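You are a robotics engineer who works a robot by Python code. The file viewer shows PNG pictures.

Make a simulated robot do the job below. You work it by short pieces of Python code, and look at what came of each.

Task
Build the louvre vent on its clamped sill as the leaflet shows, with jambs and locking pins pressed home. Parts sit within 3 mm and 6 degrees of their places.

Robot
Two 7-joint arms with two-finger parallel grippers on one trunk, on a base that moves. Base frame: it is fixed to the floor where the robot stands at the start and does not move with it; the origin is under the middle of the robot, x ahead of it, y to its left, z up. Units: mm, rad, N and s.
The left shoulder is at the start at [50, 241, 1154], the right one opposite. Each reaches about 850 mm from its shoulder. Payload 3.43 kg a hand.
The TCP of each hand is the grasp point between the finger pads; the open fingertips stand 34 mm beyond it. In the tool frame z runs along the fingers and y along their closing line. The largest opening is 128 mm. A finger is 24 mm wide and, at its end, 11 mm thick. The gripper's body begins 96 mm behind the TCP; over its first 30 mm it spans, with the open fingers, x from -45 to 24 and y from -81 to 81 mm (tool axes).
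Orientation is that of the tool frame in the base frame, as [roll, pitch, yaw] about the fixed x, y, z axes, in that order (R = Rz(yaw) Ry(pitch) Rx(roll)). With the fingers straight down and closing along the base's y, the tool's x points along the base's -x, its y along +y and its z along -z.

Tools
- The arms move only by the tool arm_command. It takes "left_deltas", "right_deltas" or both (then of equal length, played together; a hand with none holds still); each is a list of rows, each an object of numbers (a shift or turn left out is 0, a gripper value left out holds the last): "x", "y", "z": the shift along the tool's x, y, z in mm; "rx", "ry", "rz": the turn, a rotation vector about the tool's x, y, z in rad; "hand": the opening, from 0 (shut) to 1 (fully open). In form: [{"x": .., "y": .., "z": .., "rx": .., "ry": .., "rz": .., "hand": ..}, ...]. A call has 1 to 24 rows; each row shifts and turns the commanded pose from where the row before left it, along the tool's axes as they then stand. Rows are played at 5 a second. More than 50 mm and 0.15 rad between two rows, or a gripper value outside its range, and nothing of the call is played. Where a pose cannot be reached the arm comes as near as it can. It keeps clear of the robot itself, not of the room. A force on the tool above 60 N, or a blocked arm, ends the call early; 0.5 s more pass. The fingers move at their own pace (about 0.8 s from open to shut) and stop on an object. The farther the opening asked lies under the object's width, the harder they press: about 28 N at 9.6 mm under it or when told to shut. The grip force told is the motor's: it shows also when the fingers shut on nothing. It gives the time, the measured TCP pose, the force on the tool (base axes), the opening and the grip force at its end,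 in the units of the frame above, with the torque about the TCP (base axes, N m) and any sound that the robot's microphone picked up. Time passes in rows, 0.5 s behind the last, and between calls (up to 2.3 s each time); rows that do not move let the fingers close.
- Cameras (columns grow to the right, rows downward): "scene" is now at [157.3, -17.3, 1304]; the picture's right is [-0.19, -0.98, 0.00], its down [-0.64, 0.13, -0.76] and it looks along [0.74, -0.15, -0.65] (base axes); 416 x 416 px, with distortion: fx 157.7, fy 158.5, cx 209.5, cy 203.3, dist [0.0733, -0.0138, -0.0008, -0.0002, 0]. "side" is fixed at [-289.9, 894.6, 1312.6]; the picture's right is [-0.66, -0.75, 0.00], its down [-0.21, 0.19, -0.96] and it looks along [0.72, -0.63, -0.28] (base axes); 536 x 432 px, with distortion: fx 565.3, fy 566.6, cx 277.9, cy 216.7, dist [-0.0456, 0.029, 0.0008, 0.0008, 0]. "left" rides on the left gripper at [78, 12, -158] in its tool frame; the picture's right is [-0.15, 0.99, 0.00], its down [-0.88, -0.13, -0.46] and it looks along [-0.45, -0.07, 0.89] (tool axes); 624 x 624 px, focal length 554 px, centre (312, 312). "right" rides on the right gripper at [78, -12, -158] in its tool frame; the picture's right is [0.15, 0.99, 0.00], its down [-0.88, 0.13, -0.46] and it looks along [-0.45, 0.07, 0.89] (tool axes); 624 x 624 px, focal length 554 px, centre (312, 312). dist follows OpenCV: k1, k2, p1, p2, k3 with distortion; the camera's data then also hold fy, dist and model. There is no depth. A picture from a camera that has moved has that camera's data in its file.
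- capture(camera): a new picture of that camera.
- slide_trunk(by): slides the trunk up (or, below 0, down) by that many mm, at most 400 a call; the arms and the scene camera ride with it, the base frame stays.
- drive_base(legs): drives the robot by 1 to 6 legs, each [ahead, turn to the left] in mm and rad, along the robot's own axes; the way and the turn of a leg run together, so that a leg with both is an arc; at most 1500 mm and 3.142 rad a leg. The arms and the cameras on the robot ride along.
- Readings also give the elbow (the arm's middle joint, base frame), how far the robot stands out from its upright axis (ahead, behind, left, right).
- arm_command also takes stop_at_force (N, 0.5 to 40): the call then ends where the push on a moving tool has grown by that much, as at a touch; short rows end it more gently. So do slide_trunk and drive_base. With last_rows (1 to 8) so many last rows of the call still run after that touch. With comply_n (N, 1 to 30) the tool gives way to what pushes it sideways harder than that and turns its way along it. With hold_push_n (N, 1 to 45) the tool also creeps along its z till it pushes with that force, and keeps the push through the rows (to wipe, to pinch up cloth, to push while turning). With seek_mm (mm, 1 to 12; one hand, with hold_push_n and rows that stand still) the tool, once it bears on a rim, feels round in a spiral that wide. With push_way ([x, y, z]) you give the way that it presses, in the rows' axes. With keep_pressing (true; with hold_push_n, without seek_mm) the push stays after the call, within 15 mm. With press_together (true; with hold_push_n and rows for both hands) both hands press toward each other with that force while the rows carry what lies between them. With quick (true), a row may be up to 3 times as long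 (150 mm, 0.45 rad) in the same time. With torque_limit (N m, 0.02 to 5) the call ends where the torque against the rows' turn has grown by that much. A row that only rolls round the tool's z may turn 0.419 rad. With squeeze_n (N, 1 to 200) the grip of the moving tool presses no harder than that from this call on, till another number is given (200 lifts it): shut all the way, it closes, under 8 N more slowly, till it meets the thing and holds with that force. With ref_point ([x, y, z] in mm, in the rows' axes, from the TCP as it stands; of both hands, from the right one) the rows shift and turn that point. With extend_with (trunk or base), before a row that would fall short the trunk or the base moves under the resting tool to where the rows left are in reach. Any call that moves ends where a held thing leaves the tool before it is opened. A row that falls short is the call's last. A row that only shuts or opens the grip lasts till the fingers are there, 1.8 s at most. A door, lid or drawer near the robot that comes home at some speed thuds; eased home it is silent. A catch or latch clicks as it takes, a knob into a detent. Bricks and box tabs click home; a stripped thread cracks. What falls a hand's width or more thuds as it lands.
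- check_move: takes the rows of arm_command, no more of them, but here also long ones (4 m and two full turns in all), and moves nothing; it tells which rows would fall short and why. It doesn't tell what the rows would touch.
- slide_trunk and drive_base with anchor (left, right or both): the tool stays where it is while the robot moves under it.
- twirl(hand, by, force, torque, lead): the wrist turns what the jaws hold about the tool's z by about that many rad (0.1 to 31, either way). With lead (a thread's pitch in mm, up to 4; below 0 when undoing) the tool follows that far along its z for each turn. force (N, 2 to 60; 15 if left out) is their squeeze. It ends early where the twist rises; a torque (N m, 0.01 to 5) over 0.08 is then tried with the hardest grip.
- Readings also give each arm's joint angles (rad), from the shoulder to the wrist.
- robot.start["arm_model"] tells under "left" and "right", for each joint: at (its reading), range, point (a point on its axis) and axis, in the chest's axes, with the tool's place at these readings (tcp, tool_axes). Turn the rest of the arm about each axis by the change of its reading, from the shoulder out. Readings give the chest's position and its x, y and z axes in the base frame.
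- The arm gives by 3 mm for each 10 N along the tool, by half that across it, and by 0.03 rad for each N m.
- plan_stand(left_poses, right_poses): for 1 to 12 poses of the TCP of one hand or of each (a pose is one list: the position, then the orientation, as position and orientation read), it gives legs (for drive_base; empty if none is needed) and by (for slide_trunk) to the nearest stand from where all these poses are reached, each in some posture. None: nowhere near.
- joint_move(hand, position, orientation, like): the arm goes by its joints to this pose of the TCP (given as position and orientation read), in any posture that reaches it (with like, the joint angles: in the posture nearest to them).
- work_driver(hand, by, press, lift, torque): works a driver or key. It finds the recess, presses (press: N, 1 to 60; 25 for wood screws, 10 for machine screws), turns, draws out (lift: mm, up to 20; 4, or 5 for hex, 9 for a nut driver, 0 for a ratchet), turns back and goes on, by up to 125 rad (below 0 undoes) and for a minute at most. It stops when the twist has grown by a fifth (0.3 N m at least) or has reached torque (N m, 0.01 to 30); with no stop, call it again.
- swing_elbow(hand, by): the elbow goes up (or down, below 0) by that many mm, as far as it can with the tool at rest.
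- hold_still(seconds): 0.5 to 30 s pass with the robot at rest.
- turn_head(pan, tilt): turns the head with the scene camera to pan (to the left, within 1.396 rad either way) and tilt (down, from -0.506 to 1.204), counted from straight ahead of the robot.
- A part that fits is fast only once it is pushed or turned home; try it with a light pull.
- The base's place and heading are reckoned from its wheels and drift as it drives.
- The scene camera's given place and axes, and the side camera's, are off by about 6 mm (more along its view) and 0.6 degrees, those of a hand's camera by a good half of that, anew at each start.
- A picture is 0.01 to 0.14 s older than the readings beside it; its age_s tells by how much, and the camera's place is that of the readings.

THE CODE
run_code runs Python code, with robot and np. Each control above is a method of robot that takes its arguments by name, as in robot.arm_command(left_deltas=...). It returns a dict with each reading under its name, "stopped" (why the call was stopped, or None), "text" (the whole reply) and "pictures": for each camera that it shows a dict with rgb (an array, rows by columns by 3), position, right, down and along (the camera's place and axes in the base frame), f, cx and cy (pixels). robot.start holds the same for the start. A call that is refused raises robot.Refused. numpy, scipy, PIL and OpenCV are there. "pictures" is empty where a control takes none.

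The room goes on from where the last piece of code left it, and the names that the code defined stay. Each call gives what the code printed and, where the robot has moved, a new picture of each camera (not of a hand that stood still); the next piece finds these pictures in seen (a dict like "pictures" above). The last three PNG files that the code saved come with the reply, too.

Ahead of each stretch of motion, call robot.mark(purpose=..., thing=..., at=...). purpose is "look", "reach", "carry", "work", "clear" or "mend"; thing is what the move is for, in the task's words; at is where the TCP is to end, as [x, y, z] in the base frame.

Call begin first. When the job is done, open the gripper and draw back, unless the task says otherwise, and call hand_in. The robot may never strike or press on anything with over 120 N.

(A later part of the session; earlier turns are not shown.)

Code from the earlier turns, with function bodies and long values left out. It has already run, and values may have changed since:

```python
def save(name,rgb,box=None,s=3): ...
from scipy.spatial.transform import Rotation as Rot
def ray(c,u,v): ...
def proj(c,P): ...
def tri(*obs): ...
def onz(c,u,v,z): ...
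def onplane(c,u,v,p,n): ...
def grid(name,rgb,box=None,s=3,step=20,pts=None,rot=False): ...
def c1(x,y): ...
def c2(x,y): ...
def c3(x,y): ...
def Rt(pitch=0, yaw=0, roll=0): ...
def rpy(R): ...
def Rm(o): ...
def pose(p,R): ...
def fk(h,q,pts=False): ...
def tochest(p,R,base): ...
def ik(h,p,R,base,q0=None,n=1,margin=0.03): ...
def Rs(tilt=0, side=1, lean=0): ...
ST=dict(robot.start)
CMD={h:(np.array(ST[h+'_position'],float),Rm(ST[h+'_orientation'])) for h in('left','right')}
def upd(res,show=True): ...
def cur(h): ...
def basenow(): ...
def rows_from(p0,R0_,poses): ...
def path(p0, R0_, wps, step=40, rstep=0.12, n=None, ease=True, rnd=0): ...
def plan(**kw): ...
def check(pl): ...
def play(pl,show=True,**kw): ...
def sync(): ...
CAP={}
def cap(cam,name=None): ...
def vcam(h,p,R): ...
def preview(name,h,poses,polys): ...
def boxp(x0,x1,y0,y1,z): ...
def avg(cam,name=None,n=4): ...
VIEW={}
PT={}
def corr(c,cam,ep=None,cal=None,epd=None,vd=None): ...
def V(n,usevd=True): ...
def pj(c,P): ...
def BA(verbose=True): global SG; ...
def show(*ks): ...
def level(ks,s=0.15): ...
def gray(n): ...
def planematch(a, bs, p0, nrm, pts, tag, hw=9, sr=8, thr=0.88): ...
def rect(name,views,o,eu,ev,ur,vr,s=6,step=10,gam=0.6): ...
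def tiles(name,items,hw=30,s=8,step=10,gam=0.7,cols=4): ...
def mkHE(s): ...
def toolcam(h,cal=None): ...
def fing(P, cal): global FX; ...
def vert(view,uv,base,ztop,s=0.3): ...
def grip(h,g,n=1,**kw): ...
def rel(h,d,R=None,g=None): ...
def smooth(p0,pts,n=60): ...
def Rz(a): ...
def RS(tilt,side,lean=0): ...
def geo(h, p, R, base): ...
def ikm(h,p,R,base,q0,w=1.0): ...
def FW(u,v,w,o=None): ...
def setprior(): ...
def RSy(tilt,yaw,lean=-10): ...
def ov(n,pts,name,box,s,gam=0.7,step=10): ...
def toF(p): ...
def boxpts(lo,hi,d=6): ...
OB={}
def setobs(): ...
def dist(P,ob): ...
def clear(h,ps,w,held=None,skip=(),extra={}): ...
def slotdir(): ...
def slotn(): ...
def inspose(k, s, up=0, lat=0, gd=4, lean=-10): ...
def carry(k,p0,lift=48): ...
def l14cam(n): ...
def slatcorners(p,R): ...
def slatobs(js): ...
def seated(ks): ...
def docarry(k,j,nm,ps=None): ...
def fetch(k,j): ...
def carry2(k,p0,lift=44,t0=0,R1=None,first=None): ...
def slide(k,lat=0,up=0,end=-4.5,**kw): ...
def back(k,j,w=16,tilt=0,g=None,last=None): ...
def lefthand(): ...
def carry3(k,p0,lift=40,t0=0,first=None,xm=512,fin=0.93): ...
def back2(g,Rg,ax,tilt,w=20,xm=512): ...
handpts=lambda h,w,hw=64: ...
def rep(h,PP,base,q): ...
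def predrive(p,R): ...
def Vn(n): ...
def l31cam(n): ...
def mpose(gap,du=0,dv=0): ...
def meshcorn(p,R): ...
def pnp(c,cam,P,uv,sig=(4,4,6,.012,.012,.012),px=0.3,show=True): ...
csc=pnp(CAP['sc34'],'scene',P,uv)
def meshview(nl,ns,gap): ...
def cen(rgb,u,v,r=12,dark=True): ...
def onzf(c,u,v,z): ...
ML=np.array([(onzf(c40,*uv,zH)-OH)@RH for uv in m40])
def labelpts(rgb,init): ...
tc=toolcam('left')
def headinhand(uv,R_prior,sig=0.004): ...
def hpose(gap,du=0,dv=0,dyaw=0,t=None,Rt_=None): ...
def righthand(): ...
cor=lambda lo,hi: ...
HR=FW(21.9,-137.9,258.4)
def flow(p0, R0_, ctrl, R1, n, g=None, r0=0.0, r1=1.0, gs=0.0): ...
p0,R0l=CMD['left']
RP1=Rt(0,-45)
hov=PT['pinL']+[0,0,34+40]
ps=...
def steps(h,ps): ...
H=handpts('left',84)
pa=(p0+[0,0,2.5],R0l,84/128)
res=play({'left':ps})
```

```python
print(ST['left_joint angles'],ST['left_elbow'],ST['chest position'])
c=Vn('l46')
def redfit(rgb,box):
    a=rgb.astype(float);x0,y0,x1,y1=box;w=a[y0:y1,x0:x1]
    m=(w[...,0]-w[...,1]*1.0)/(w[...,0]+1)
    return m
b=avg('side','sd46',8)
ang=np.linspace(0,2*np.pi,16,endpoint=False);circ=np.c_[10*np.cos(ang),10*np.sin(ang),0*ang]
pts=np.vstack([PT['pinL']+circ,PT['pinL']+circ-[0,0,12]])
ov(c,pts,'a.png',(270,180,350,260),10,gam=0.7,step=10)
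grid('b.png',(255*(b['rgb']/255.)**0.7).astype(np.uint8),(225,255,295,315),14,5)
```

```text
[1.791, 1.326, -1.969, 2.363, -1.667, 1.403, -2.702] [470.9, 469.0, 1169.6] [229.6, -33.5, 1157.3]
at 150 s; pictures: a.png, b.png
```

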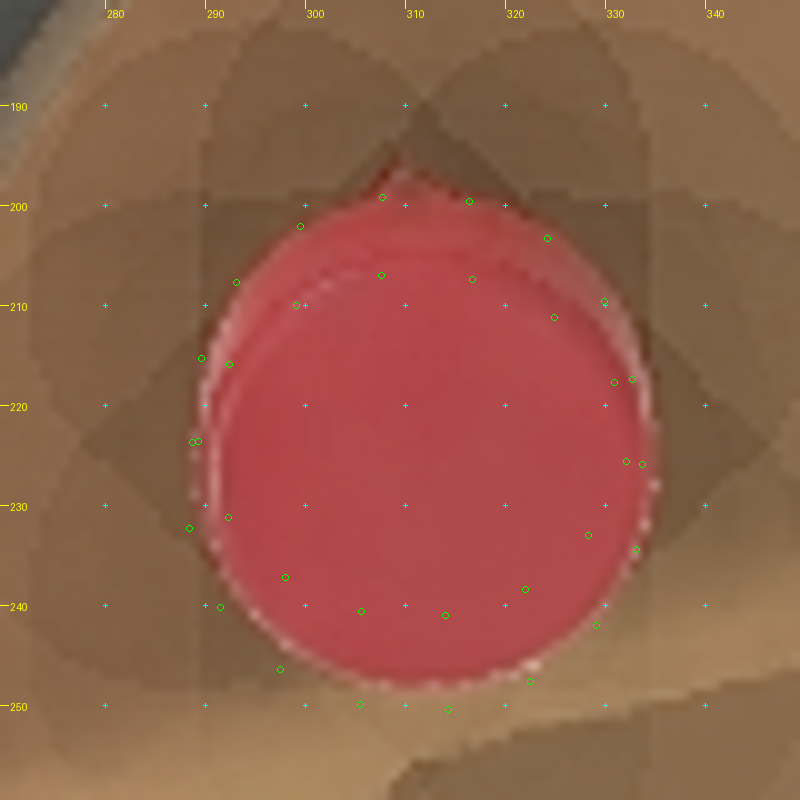

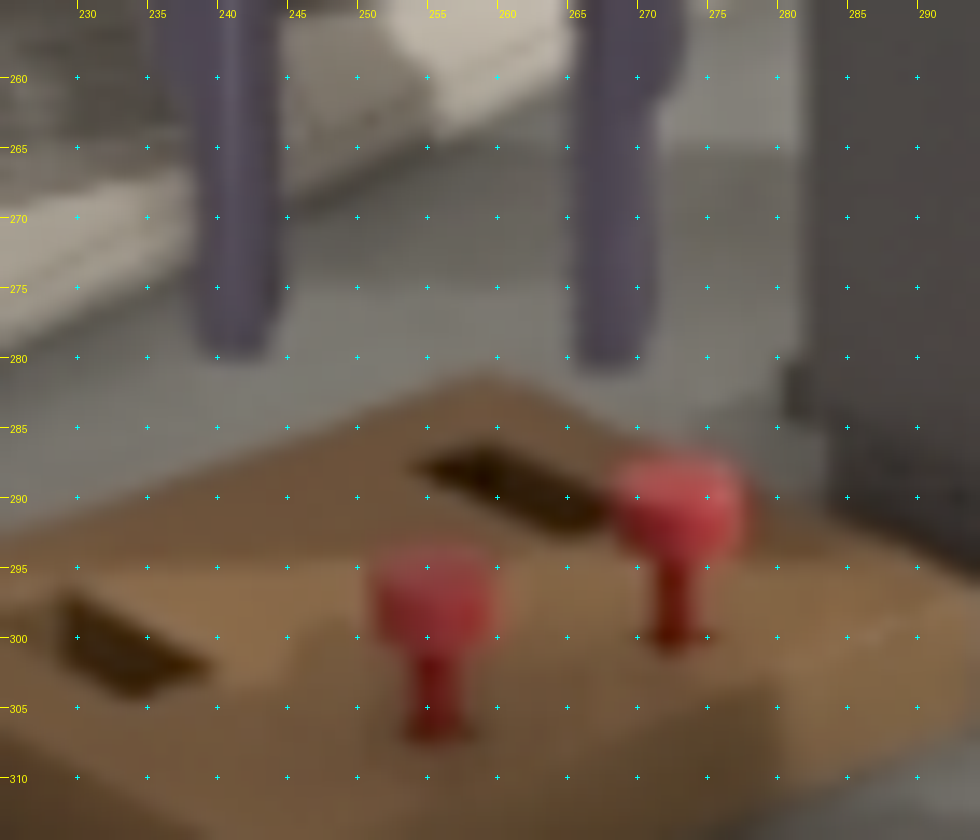

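```python
pw=onz(c,312.2,226.3,810.4);pm,Rm=cur('left')
print(pw,pm,CMD['left'][0],'in tool',(Rm.T@(pw-pm)).round(1))
tgt=np.r_[pw[:2]+0.5*(CMD['left'][0]-pm)[:2],837.3]
print(tgt)
robot.mark(purpose='reach',thing='locking pin',at=tgt.tolist())
res=play(plan(left=[(tgt,RP1,34/128)],n=4))
c=avg('left','l47',3);VIEW['l47']=('left',3);b=avg('side','sd47',8)
tc=toolcam('left');tc['rgb']=c['rgb']
pts=np.vstack([circ+[0,0,26],circ+[0,0,36],[[0,17,34],[0,-17,34]]])
ov(tc,pts,'a.png',(230,190,400,320),6,gam=0.7,step=10)
grid('b.png',(255*(b['rgb']/255.)**0.7).astype(np.uint8),(225,265,295,315),14,5)
```

```text
[589.7 196.3 810.4] [589.1 196.4 882.8] [590.06973634 195.01016362 884.3867227 ] in tool [-0.3  0.3 72.4]
[590.18486817 195.60508181 837.3       ]
t=151.6 stopped=None
 left p=[589.9, 195.7, 834.8] o=[180.0, 0.1, 134.8] F=[-0.5, -0.4, -0.1] M=[0.0, -0.04, 0.03] w=33.9 gf=0.0
 right p=[541.7, -411.0, 1147.1] o=[179.9, 0.2, 91.3] F=[0.0, 0.6, -0.1] M=[0.02, -0.01, 0.02] w=24.2 gf=0.1
  | left joints allow a turn about the tool's z of: [0.349, -5.585]
Traceback (most recent call last):
  File "code108", line 7, in <module>
    c=avg('left','l47',3);VIEW['l47']=('left',3);b=avg('side','sd47',8)
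  File "code12", line 3, in avg
    cs=[cap(cam) for i in range(n)];c=dict(cs[0]);c['rgb']=np.mean([x['rgb'].astype(float) for x in cs],0).round().astype(np.uint8)
        ~~~^^^^^
  File "code8", line 68, in cap
    if cam in CMD: c['tool']=cur(cam);c['hand']=cam
                             ~~~^^^^^
  File "code8", line 19, in cur
    def cur(h): return np.array(ST[h+'_position'],float),Rm(ST[h+'_orientation'])
                                                         ~~^^^^^^^^^^^^^^^^^^^^^^
TypeError: 'numpy.ndarray' object is not callable
at 152 s; pictures: scene, left, side
```

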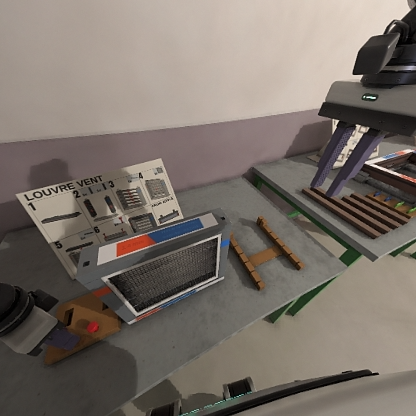

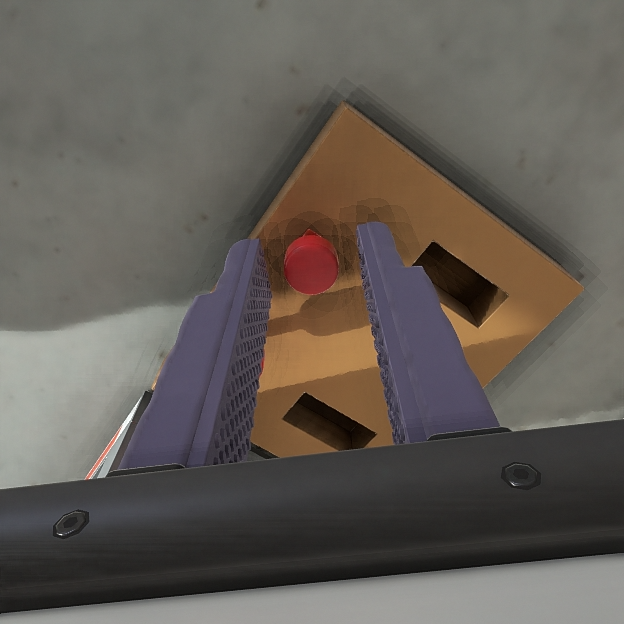

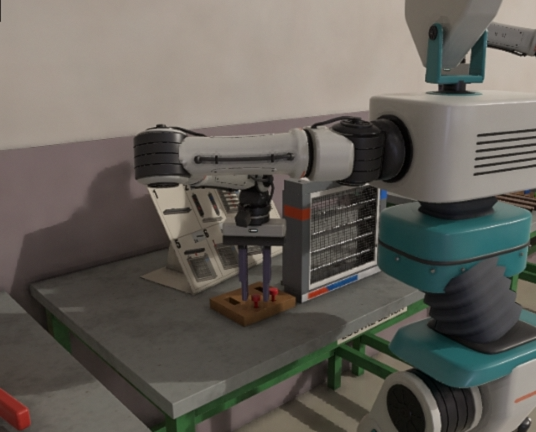

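```python
def Rm(o): return Rot.from_euler('xyz',o).as_matrix()
print(cur('left')[1].round(3),CMD['left'][1].round(3))
c=avg('left','l47',3);VIEW['l47']=('left',3);b=avg('side','sd47',8)
tc=toolcam('left');tc['rgb']=c['rgb']
pts=np.vstack([circ+[0,0,26],circ+[0,0,36],[[0,17,34],[0,-17,34]]])
ov(tc,pts,'a.png',(230,190,400,320),6,gam=0.7,step=10)
grid('b.png',(255*(b['rgb']/255.)**0.7).astype(np.uint8),(225,265,295,315),14,5)
```

```text
[[-0.705  0.709  0.002]
 [ 0.709  0.705 -0.001]
 [-0.002  0.001 -1.   ]] [[-0.707  0.707 -0.   ]
 [ 0.707  0.707  0.   ]
 [-0.    -0.    -1.   ]]
at 152 s; pictures: a.png, b.png
```

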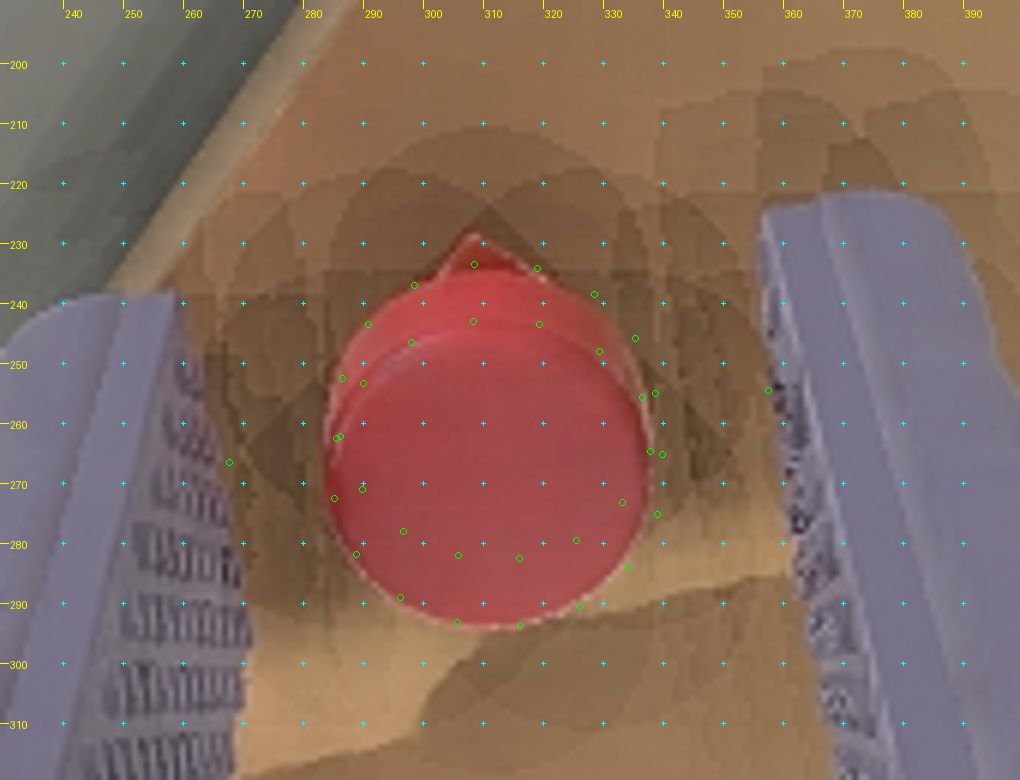

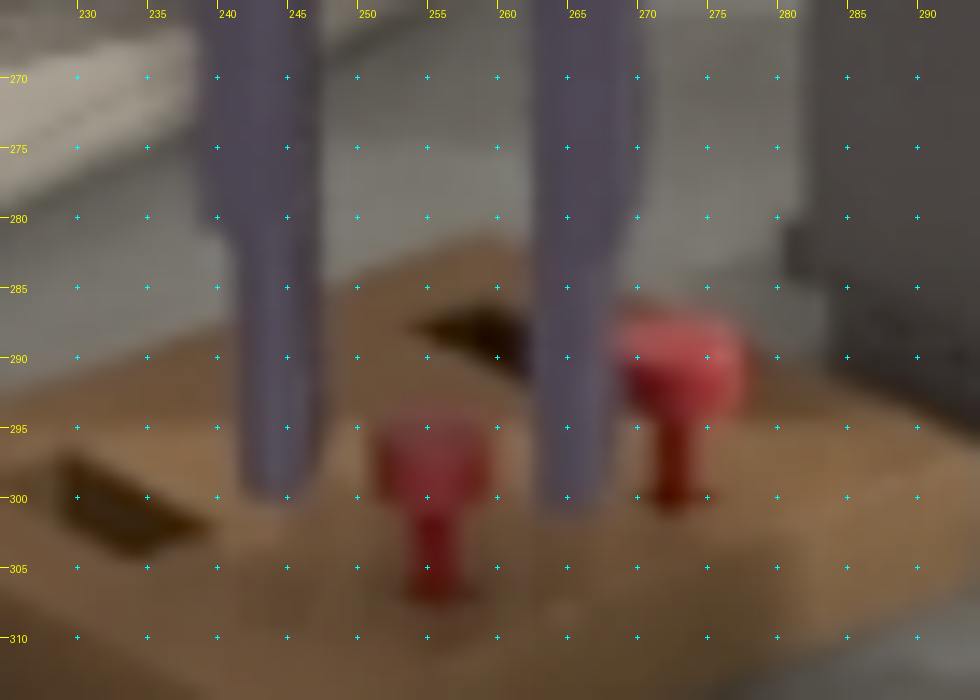

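```python
robot.mark(purpose='reach',thing='locking pin',at=CMD['left'][0].tolist())
res=grip('left',0.0)
p0=CMD['left'][0]
hov=HR+[0,0,75+14]
ps=flow(p0,RP1,[p0+[0,0,120],p0+[0,0,290],np.r_[p0[0],p0[1]-15,1150],np.r_[p0[0]+3,p0[1]-120,1152],np.r_[hov[0],hov[1]+70,1150],np.r_[hov[0],hov[1],1148],hov],RP1,19)
steps('left',ps)
pinpts=np.vstack([boxpts((-10,-10,26),(10,10,36)),boxpts((-4,-4,36),(4,4,76))])
clear('left',ps[1:],20,held=pinpts,skip=('orange','blue'))
print([p.round().tolist() for p,R,g in ps])
check({'left':ps})
```

```text
t=152.3 stopped=None
 left p=[590.0, 195.6, 834.8] o=[180.0, 0.1, 134.8] F=[-0.1, -0.3, 0.8] M=[-0.04, 0.0, -0.02] w=18.1 gf=28.0
 right p=[541.7, -411.1, 1147.0] o=[179.9, 0.2, 91.3] F=[0.4, -0.3, 0.3] M=[-0.05, -0.01, 0.01] w=24.2 gf=0.1
  | left joints allow a turn about the tool's z of: [0.349, -5.585]
max step 39.3 0.000 n=19
{'table': ('hand 62@0', 'held 20@0'), 'wood': ('hand 12@0', 'held -25@0'), 'frame': ('hand 44@2', 'held 13@17')}
[[590.0, 196.0, 857.0], [590.0, 196.0, 896.0], [590.0, 196.0, 936.0], [590.0, 195.0, 975.0], [590.0, 195.0, 1014.0], [590.0, 194.0, 1053.0], [590.0, 193.0, 1093.0], [590.0, 187.0, 1131.0], [591.0, 154.0, 1148.0], [592.0, 115.0, 1151.0], [594.0, 76.0, 1151.0], [595.0, 36.0, 1151.0], [597.0, -3.0, 1151.0], [599.0, -42.0, 1151.0], [601.0, -81.0, 1150.0], [602.0, -121.0, 1150.0], [603.0, -160.0, 1149.0], [604.0, -199.0, 1145.0], [604.0, -213.0, 1133.0]]
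every row is in reach
at 152 s; pictures: scene, left, side
```

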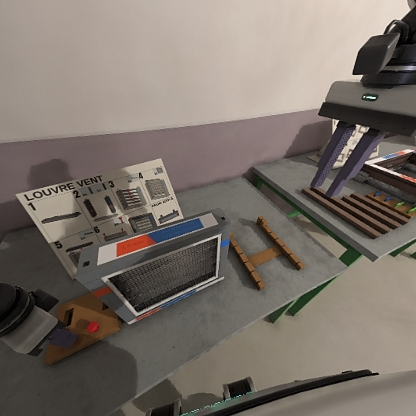

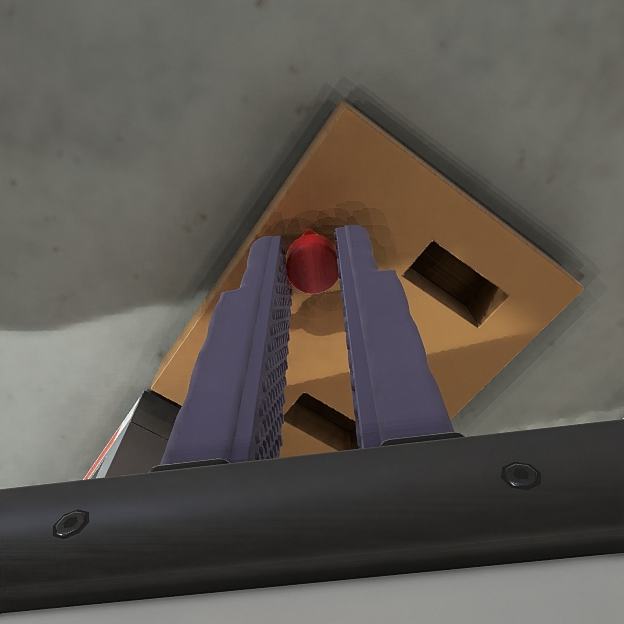

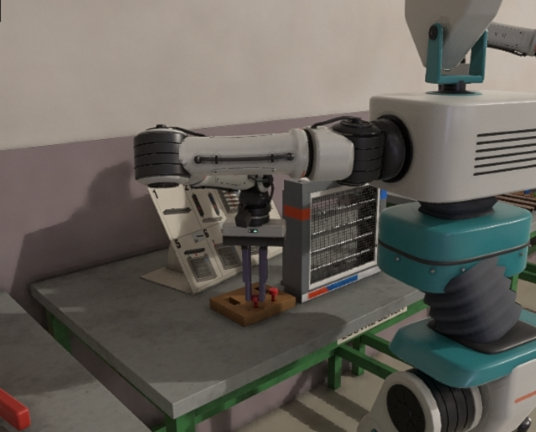

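```python
CAP['l48']=dict(seen['left'])
pa=p0+[0,0,8];pb=p0+[0,0,26]
ps=[(pa,RP1,None),(pb,RP1,None)]+flow(pb,RP1,[p0+[0,0,130],p0+[0,0,290],np.r_[p0[0],p0[1]-15,1150],np.r_[p0[0]+3,p0[1]-120,1152],np.r_[hov[0],hov[1]+70,1150],np.r_[hov[0],hov[1],1148],hov],RP1,18)
ps[2]=(ps[2][0]+[0,0,6],RP1,None)
steps('left',ps)
clear('left',ps[2:],20,held=pinpts,skip=('orange','blue','wood'),extra=righthand())
robot.mark(purpose='carry',thing='locking pin',at=(HR+[0,0,36]).tolist())
res=play({'left':ps})
c=avg('left','l49',3);VIEW['l49']=('left',3);a=avg('scene','sc49',8);b=avg('side','sd49',4)
tc=toolcam('left');tc['rgb']=c['rgb']
pts=np.vstack([circ+[0,0,26],circ+[0,0,36],circ*0.4+[0,0,75]])
ov(tc,pts,'a.png',(240,160,390,310),6,gam=0.7,step=10)
grid('b.png',(255*(a['rgb']/255.)**0.7).astype(np.uint8),(195,165,255,235),14,5)
```

```text
max step 40.1 0.000 n=20
{'table': ('hand 60@0', 'held 18@0'), 'frame': ('hand 44@2', 'held 13@17'), 'Rcam': ('hand 35@17', 'held 199@16')}
t=156.8 stopped=None
 left p=[604.3, -212.9, 1135.6] o=[180.0, 0.1, 134.8] F=[-1.5, 0.8, 0.7] M=[0.0, 0.0, 0.0] w=18.1 gf=27.9
 right p=[541.7, -410.9, 1147.2] o=[179.9, 0.3, 91.3] F=[-0.1, 0.4, 0.1] M=[0.01, 0.0, -0.01] w=24.2 gf=0.2
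  | left joints allow a turn about the tool's z of: [0.524, -2.967]
at 157 s; pictures: scene, left, side, a.png, b.png
```

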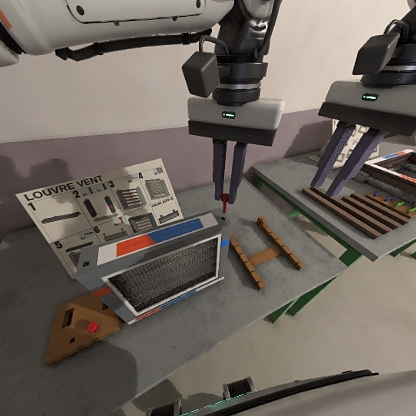

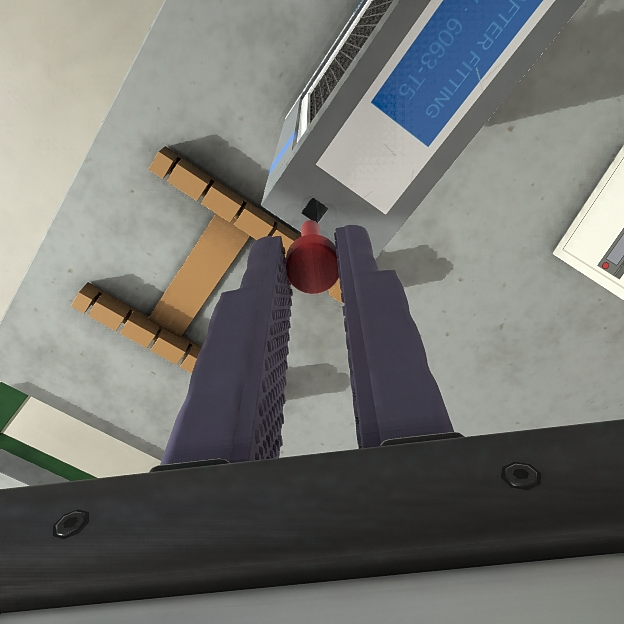

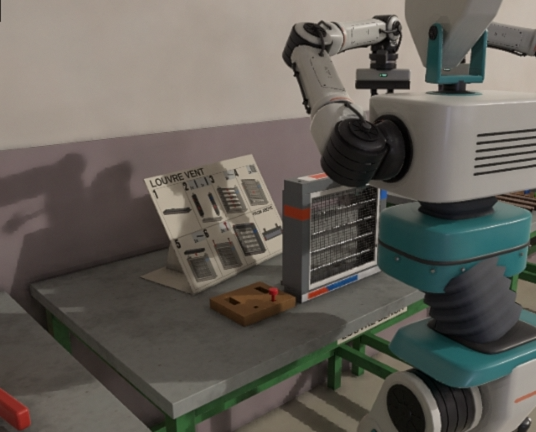

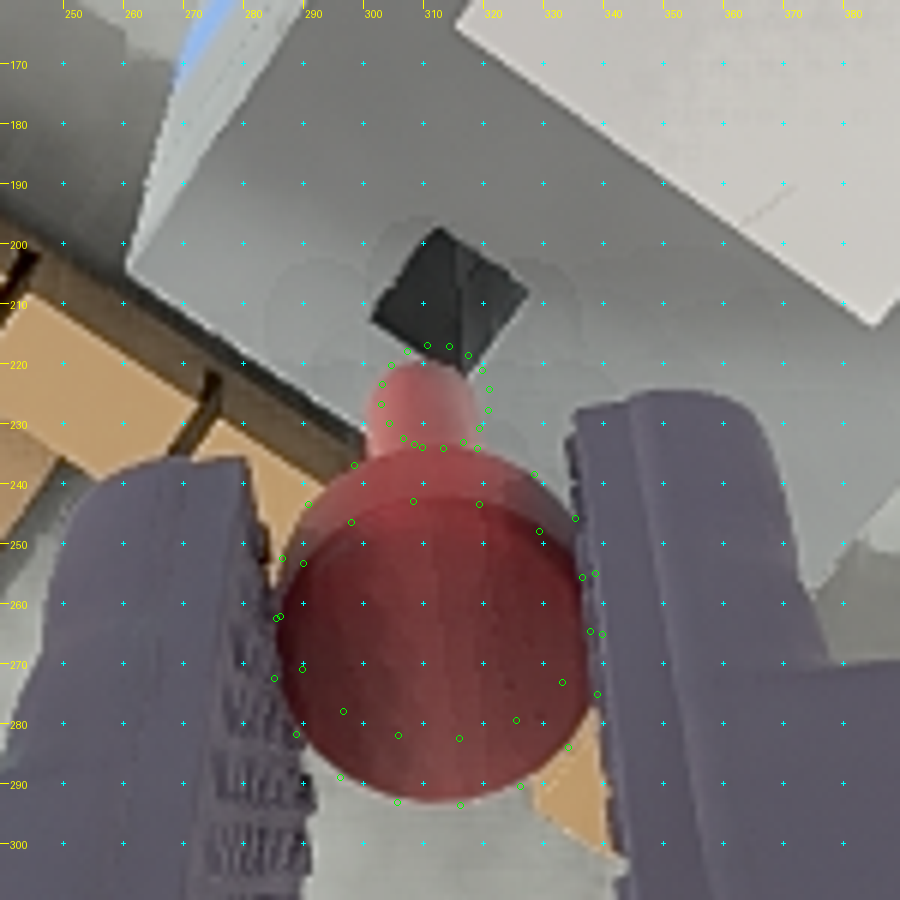

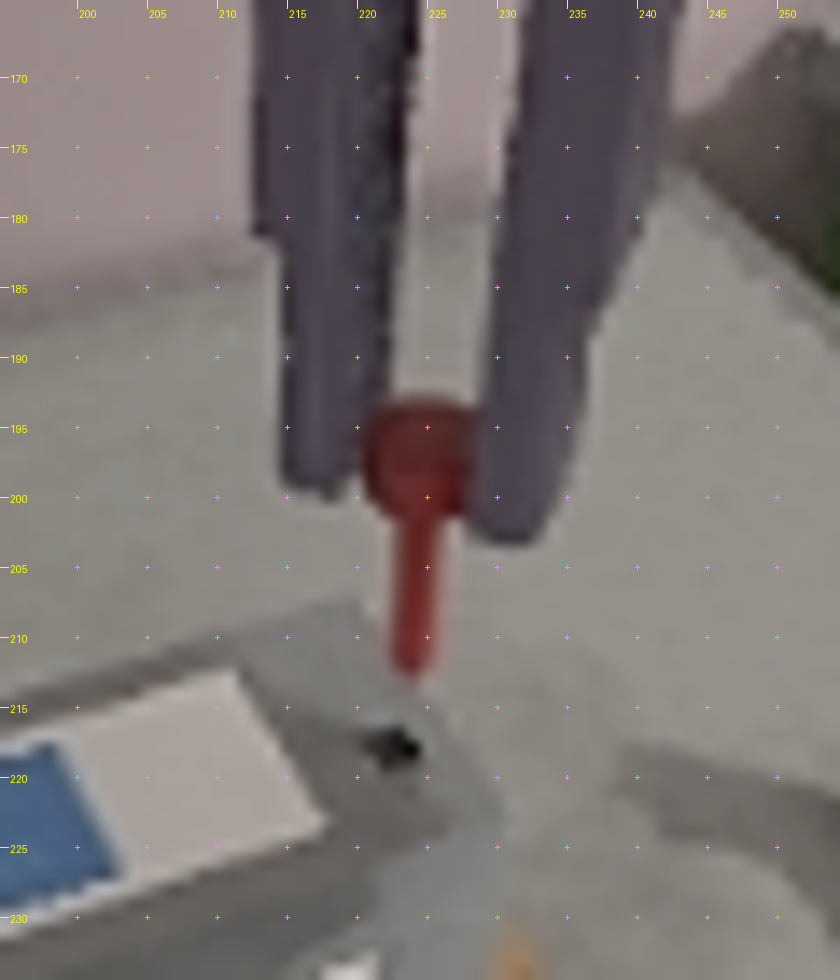

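```python
hc=[(312.5,197.2),(327.7,208),(316.8,222.6),(301,212.5)]
def onzf(c,u,v,z):
    o,d=ray(c,u,v);return o+d*(z-o[2])/d[2]
for z in(89,91):
    Q=np.array([onzf(tc,u,v,z) for u,v in hc]);print(z,Q.mean(0).round(2),[np.linalg.norm(Q[i]-Q[i-1]).round(1) for i in range(4)])
print('tip',onzf(tc,309.7,228.4,71).round(2),'head top',onzf(tc,311.7,267.5,26).round(2))
cw=Vn('l49');print('hole world',np.mean([onzf(cw,u,v,1044.5) for u,v in hc],0).round(1),HR.round(1))
# label width tells the distance
print(ML)
print(tri((cw,314.5,210.0),({**csc,'rgb':a['rgb']},222.3,217.9)))
```

```text
89 [ 2.62  1.52 89.  ] [np.float64(8.9), np.float64(8.6), np.float64(8.6), np.float64(8.8)]
91 [ 2.02  1.44 91.  ] [np.float64(9.0), np.float64(8.7), np.float64(8.6), np.float64(8.8)]
tip [ 0.27 -1.04 71.  ] head top [ 0.6 -0.2 26. ]
hole world [ 603.4 -211.6 1044.5] [ 604.1 -213.2 1044.5]
[[-85.6926568  -15.95094643   0.        ]
 [ 18.1396117   16.03636173   0.        ]
 [ 90.56527403 -16.13829152   0.        ]
 [ 90.45954764  16.14828266   0.        ]
 [-85.4853111   16.22571161   0.        ]]
(array([ 602.5, -210.9, 1048.4]), [0.3, 0.3])
at 157 s; pictures: none, as the robot has not moved
```

```python
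robot.mark(purpose='carry',thing='locking pin',at=[604.4,-210.2,1080.5])
res=play(plan(left=[rel('left',(0.3,3.0,-11))],n=2))
c=avg('left','l50',3);VIEW['l50']=('left',3);a=avg('scene','sc50',8)
tc=toolcam('left');tc['rgb']=c['rgb']
ov(tc,[[0.27,-1.04,71]],'a.png',(260,180,370,300),8,gam=0.7,step=10)
grid('b.png',(255*(a['rgb']/255.)**0.7).astype(np.uint8),(205,185,245,230),18,5)
```

```text
t=157.7 stopped=None
 left p=[604.1, -208.8, 1122.8] o=[180.0, 0.1, 135.0] F=[0.4, 0.4, 0.3] M=[0.0, -0.02, 0.0] w=18.1 gf=28.1
 right p=[541.7, -411.1, 1147.0] o=[179.9, 0.2, 91.3] F=[-0.6, 0.7, -0.6] M=[0.01, 0.01, -0.02] w=24.2 gf=0.1
  | left joints allow a turn about the tool's z of: [0.524, -3.142]
at 158 s; pictures: scene, left, side, a.png, b.png
```

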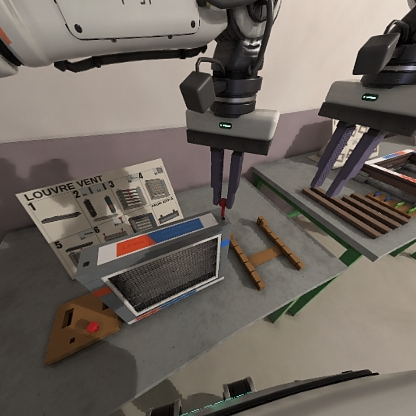

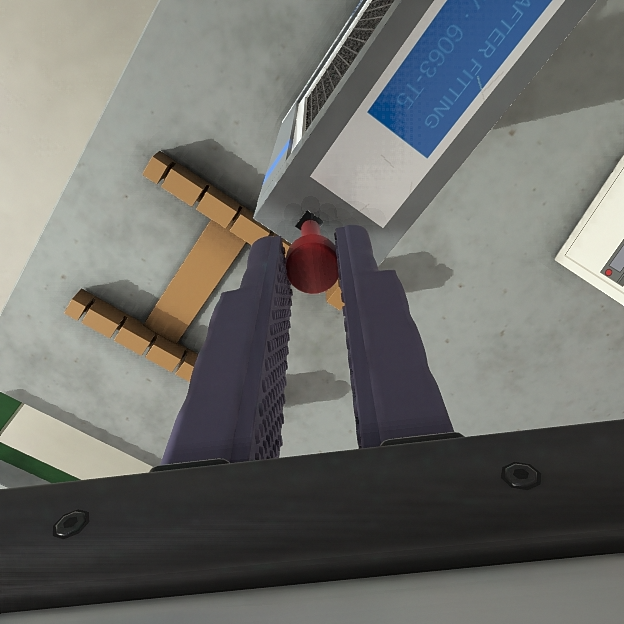

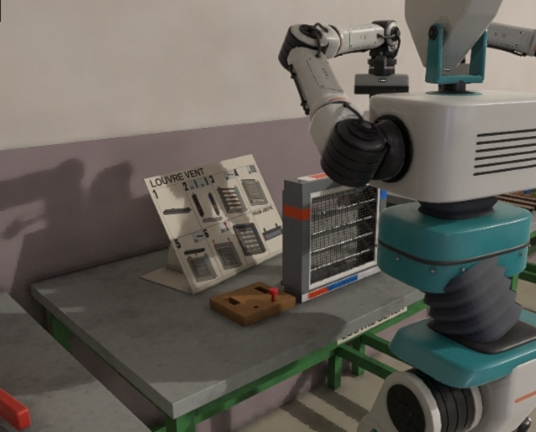

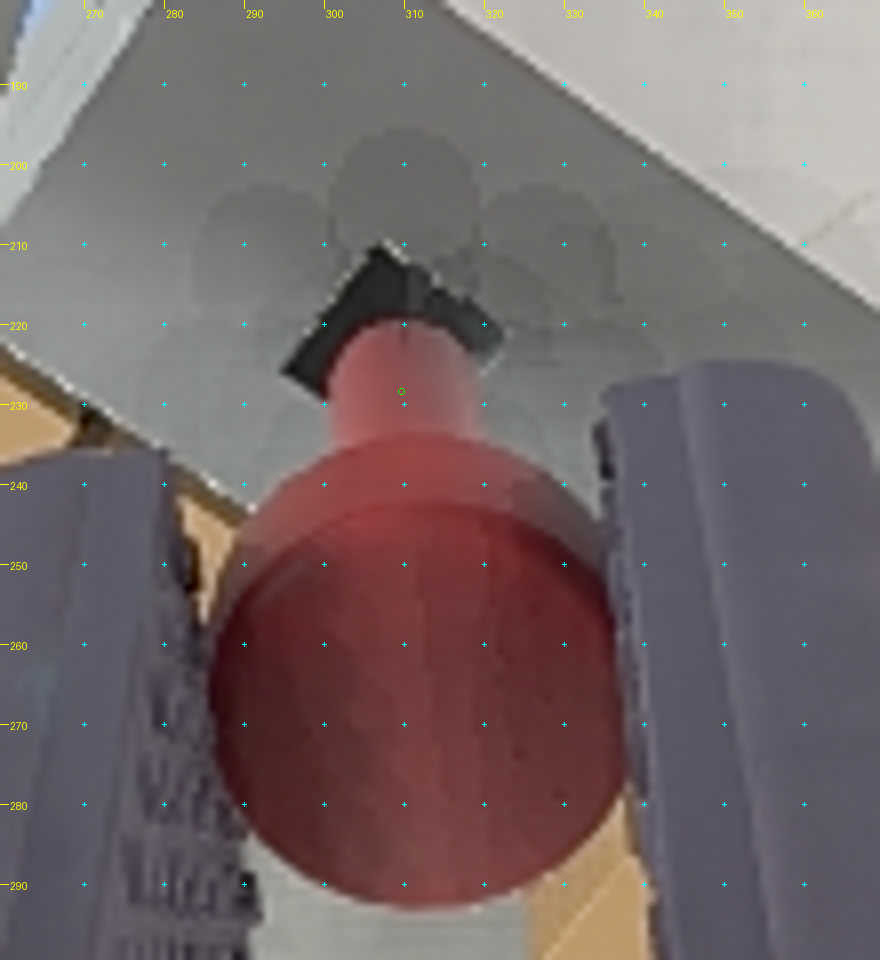

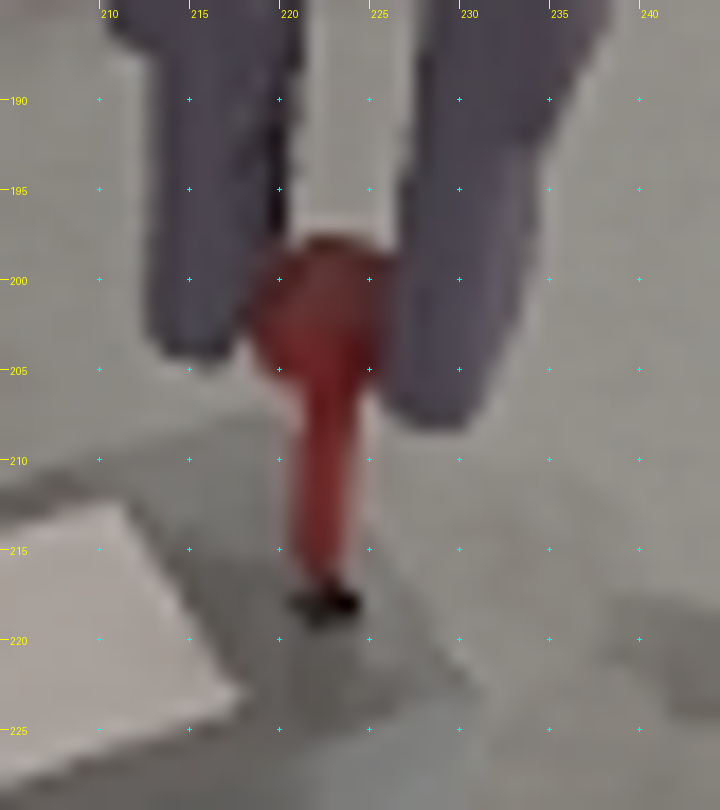

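```python
p0=CMD['left'][0].copy();print(p0)
t1=np.r_[p0[0]-0.1,p0[1]-0.3,1086];t2=np.r_[t1[:2],1072.5]
robot.mark(purpose='work',thing='locking pin',at=[t1[0],t1[1],1080.5])
pl={'left':path(p0,RP1,[(t1,RP1,None)],n=7,ease=False)+path(t1,RP1,[(t2,RP1,None)],n=6,ease=False)}
res=play(pl,stop_at_force=26)
print([l for l in res['text'].split('\n') if 'sound' in l.lower() or 'snap' in l.lower() or 'click' in l.lower() or 'stop' in l.lower()])
c=avg('left','l51',3);VIEW['l51']=('left',3);a=avg('scene','sc51',8)
tc=toolcam('left');tc['rgb']=c['rgb']
ov(tc,np.vstack([circ+[0.6,-.2,26],circ+[0.5,-.3,36]]),'a.png',(240,190,390,320),6,gam=0.7,step=10)
grid('b.png',(255*(a['rgb']/255.)**0.7).astype(np.uint8),(200,195,245,240),18,5)
```

```text
[ 604.43579424 -210.16253613 1122.46798423]
t=160.7 stopped=None
 left p=[604.2, -210.0, 1077.2] o=[-179.5, 0.3, 134.8] F=[-2.1, -2.3, 11.8] M=[-0.1, 0.1, 0.02] w=18.1 gf=28.4
 right p=[540.3, -411.6, 1147.2] o=[179.9, 0.2, 91.3] F=[-0.1, -0.7, 0.5] M=[0.02, 0.04, 0.0] w=24.2 gf=0.1
  | left joints allow a turn about the tool's z of: [0.698, -2.793]
  | heard: snap
['heard: snap']
at 161 s; pictures: scene, left, side, a.png, b.png
```

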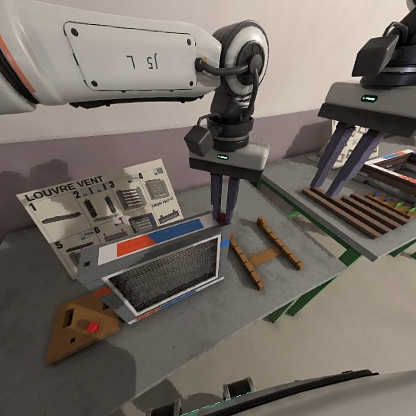

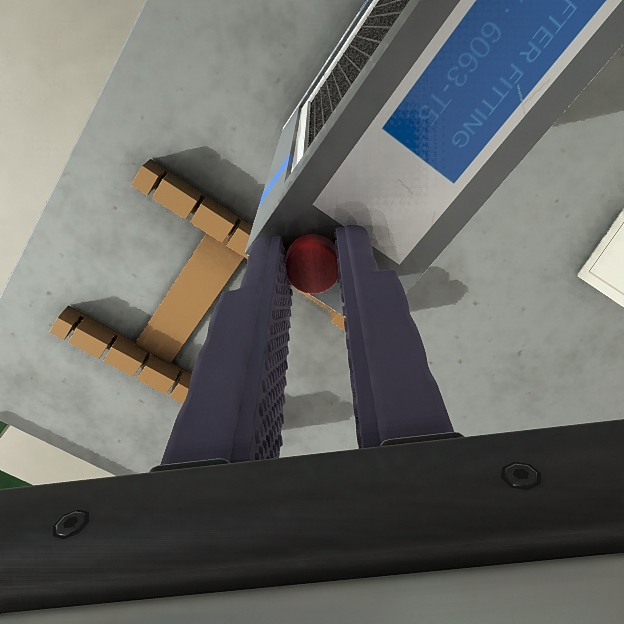

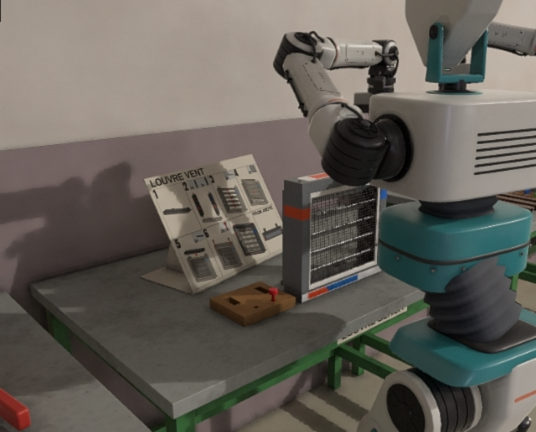

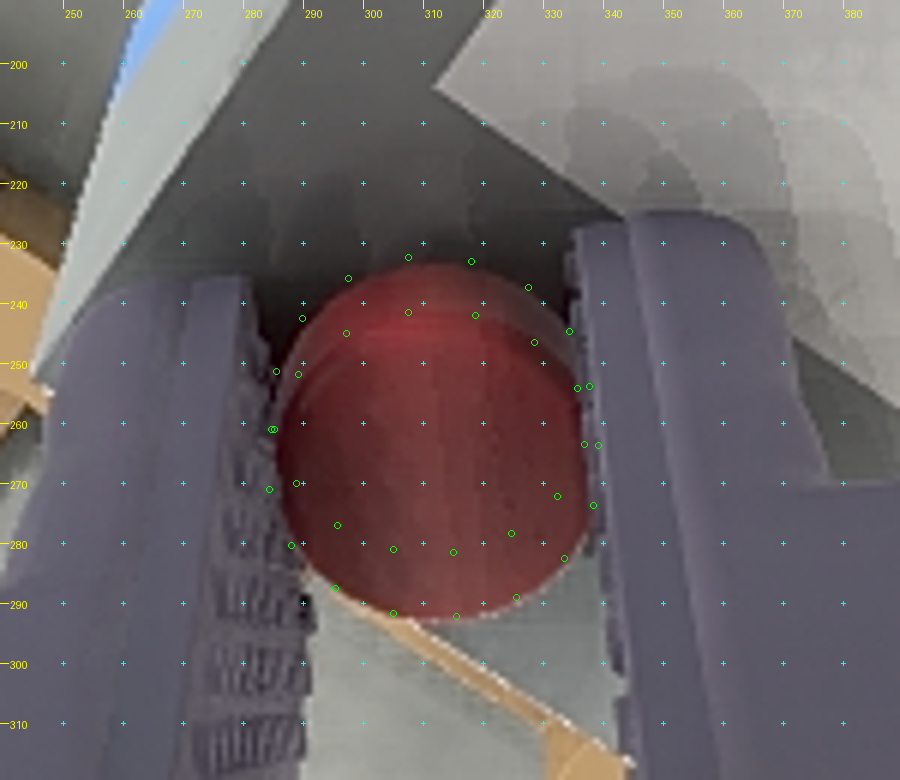

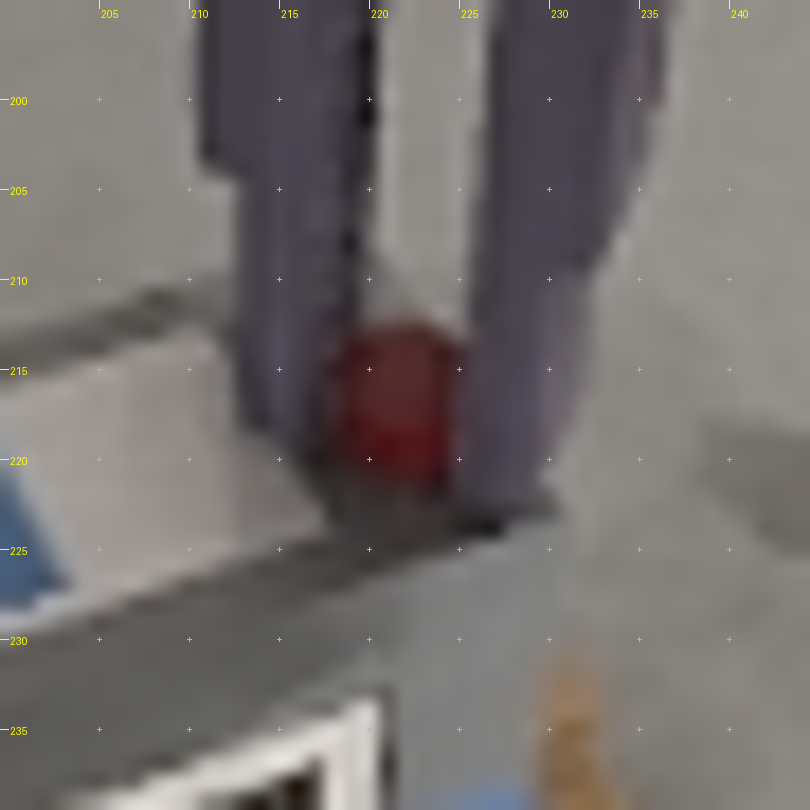

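```python
c45=dict(csc);p45=np.array([608.2,-78.0,1059.7]);R45=Rm([-3.137,0.311,-1.542])
for uv in((146,191),(145.5,163),(152,154)):
    o,d=ray(c45,*uv);o=R45.T@(o-p45);d=R45.T@d
    print(uv,[(o+d*(x-o[0])/d[0]).round(0).tolist() for x in(-40,-45,-50)])
for uv in((170,201),(199,201),(168,211),(199,211)):
    o,d=ray(c45,*uv);o=R45.T@(o-p45);d=R45.T@d
    print(uv,[(o+d*(y-o[1])/d[1]).round(0).tolist() for y in(66,81)])
RP2=Rt(0,-62)
p0=CMD['left'][0].copy();pr=np.r_[p0[:2],1079.5]
hov=PT['pinR']+[0,0,34+38]
ps=flow(pr,RP1,[pr+[0,0,35],pr+[0,10,45],np.r_[598,-50,1122],np.r_[592,120,1124],np.r_[hov[0],hov[1]+12,1105],np.r_[hov[0],hov[1]+6,1000],hov],RP2,17,r0=0.1,r1=0.7)
old=CMD['left'];CMD['left']=(pr,RP1)
steps('left',ps);print([p.round().tolist() for p,R,g in ps])
Henv=np.vstack([handpts('left',34),boxpts((-45,-81,-126),(24,81,-96))])
print([round(dist(Henv@R.T+p,OB['frame'])) for p,R,g in ps+[(PT['pinR']+[0,0,26],RP2,0)]])
CMD['left']=old
check({'left':[(pr,RP1,None)]+ps+[(PT['pinR']+[0,0,26],RP2,None)]})
```

```text
(146, 191) [[-40.0, -18.0, -84.0], [-45.0, 11.0, -103.0], [-50.0, 39.0, -121.0]]
(145.5, 163) [[-40.0, -44.0, -124.0], [-45.0, -13.0, -138.0], [-50.0, 19.0, -153.0]]
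(152, 154) [[-40.0, 3.0, -160.0], [-45.0, 30.0, -170.0], [-50.0, 56.0, -180.0]]
(170, 201) [[-24.0, 66.0, -124.0], [-29.0, 81.0, -135.0]]
(199, 201) [[19.0, 66.0, -123.0], [10.0, 81.0, -135.0]]
(168, 211) [[-24.0, 66.0, -107.0], [-29.0, 81.0, -120.0]]
(199, 211) [[25.0, 66.0, -104.0], [15.0, 81.0, -117.0]]
max step 38.2 0.031 n=17
[[604.0, -210.0, 1099.0], [604.0, -184.0, 1121.0], [602.0, -146.0, 1123.0], [600.0, -108.0, 1123.0], [599.0, -69.0, 1123.0], [597.0, -31.0, 1123.0], [596.0, 7.0, 1123.0], [595.0, 45.0, 1123.0], [593.0, 83.0, 1121.0], [592.0, 121.0, 1117.0], [592.0, 147.0, 1092.0], [591.0, 151.0, 1054.0], [591.0, 151.0, 1016.0], [591.0, 150.0, 978.0], [591.0, 148.0, 940.0], [591.0, 146.0, 902.0], [591.0, 145.0, 883.0]]
[20, 43, 44, 45, 44, 44, 44, 44, 43, 45, 51, 51, 50, 33, 12, 11, 7, 7]
every row is in reach
at 161 s; pictures: scene, side
```

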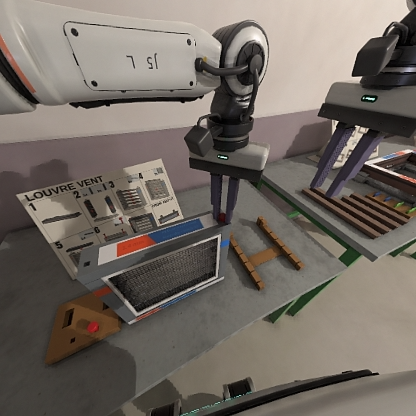

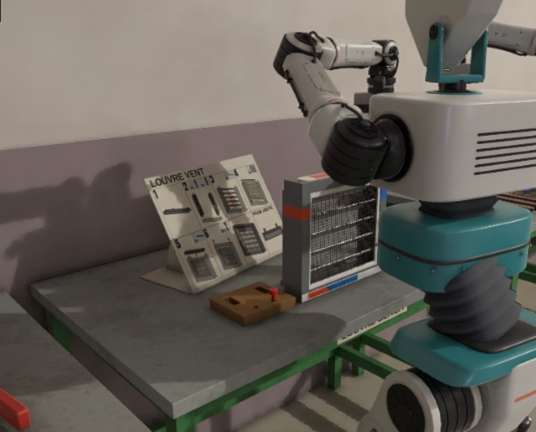

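```python
robot.mark(purpose='clear',thing='locking pin',at=ps[0][0].tolist())
pa=np.r_[p0[:2],1076.8]
res=play({'left':[(pa,RP1,36/128),(pa,RP1,36/128),(pa,RP1,36/128)]})
assert res['stopped'] is None and res['left_gripper_width']>30
robot.mark(purpose='reach',thing='locking pin',at=(PT['pinR']+[0,0,26]).tolist())
res=play({'left':ps})
c=avg('left','l52',3);VIEW['l52']=('left',3);b=avg('side','sd52',4);a=avg('scene','sc52',8)
c=Vn('l52')
ov(c,np.vstack([PT['pinR']+circ,PT['pinR']+circ-[0,0,10]]),'a.png',(270,180,350,260),10,gam=0.7,step=10)
grid('b.png',(255*(a['rgb']/255.)**0.7).astype(np.uint8),(200,195,245,240),18,5)
```

```text
t=161.4 stopped=None
 left p=[605.0, -209.5, 1077.3] o=[179.9, 0.2, 134.9] F=[0.2, 0.2, 0.6] M=[0.0, -0.02, -0.01] w=36.3 gf=0.0
 right p=[539.7, -410.1, 1147.0] o=[179.9, 0.2, 91.3] F=[0.6, 0.3, -0.7] M=[-0.05, 0.01, 0.01] w=24.2 gf=0.0
  | left joints allow a turn about the tool's z of: [0.698, -2.967]
t=165.3 stopped=None
 left p=[593.4, 144.6, 881.7] o=[-180.0, 0.1, 118.1] F=[0.1, -0.9, 0.0] M=[-0.02, -0.02, -0.01] w=36.3 gf=0.0
 right p=[539.7, -410.1, 1146.8] o=[179.9, 0.2, 91.3] F=[0.1, 0.1, 0.3] M=[-0.02, 0.0, 0.02] w=24.2 gf=0.1
  | left joints allow a turn about the tool's z of: [0.175, -5.76]
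at 165 s; pictures: scene, left, side, a.png, b.png
```

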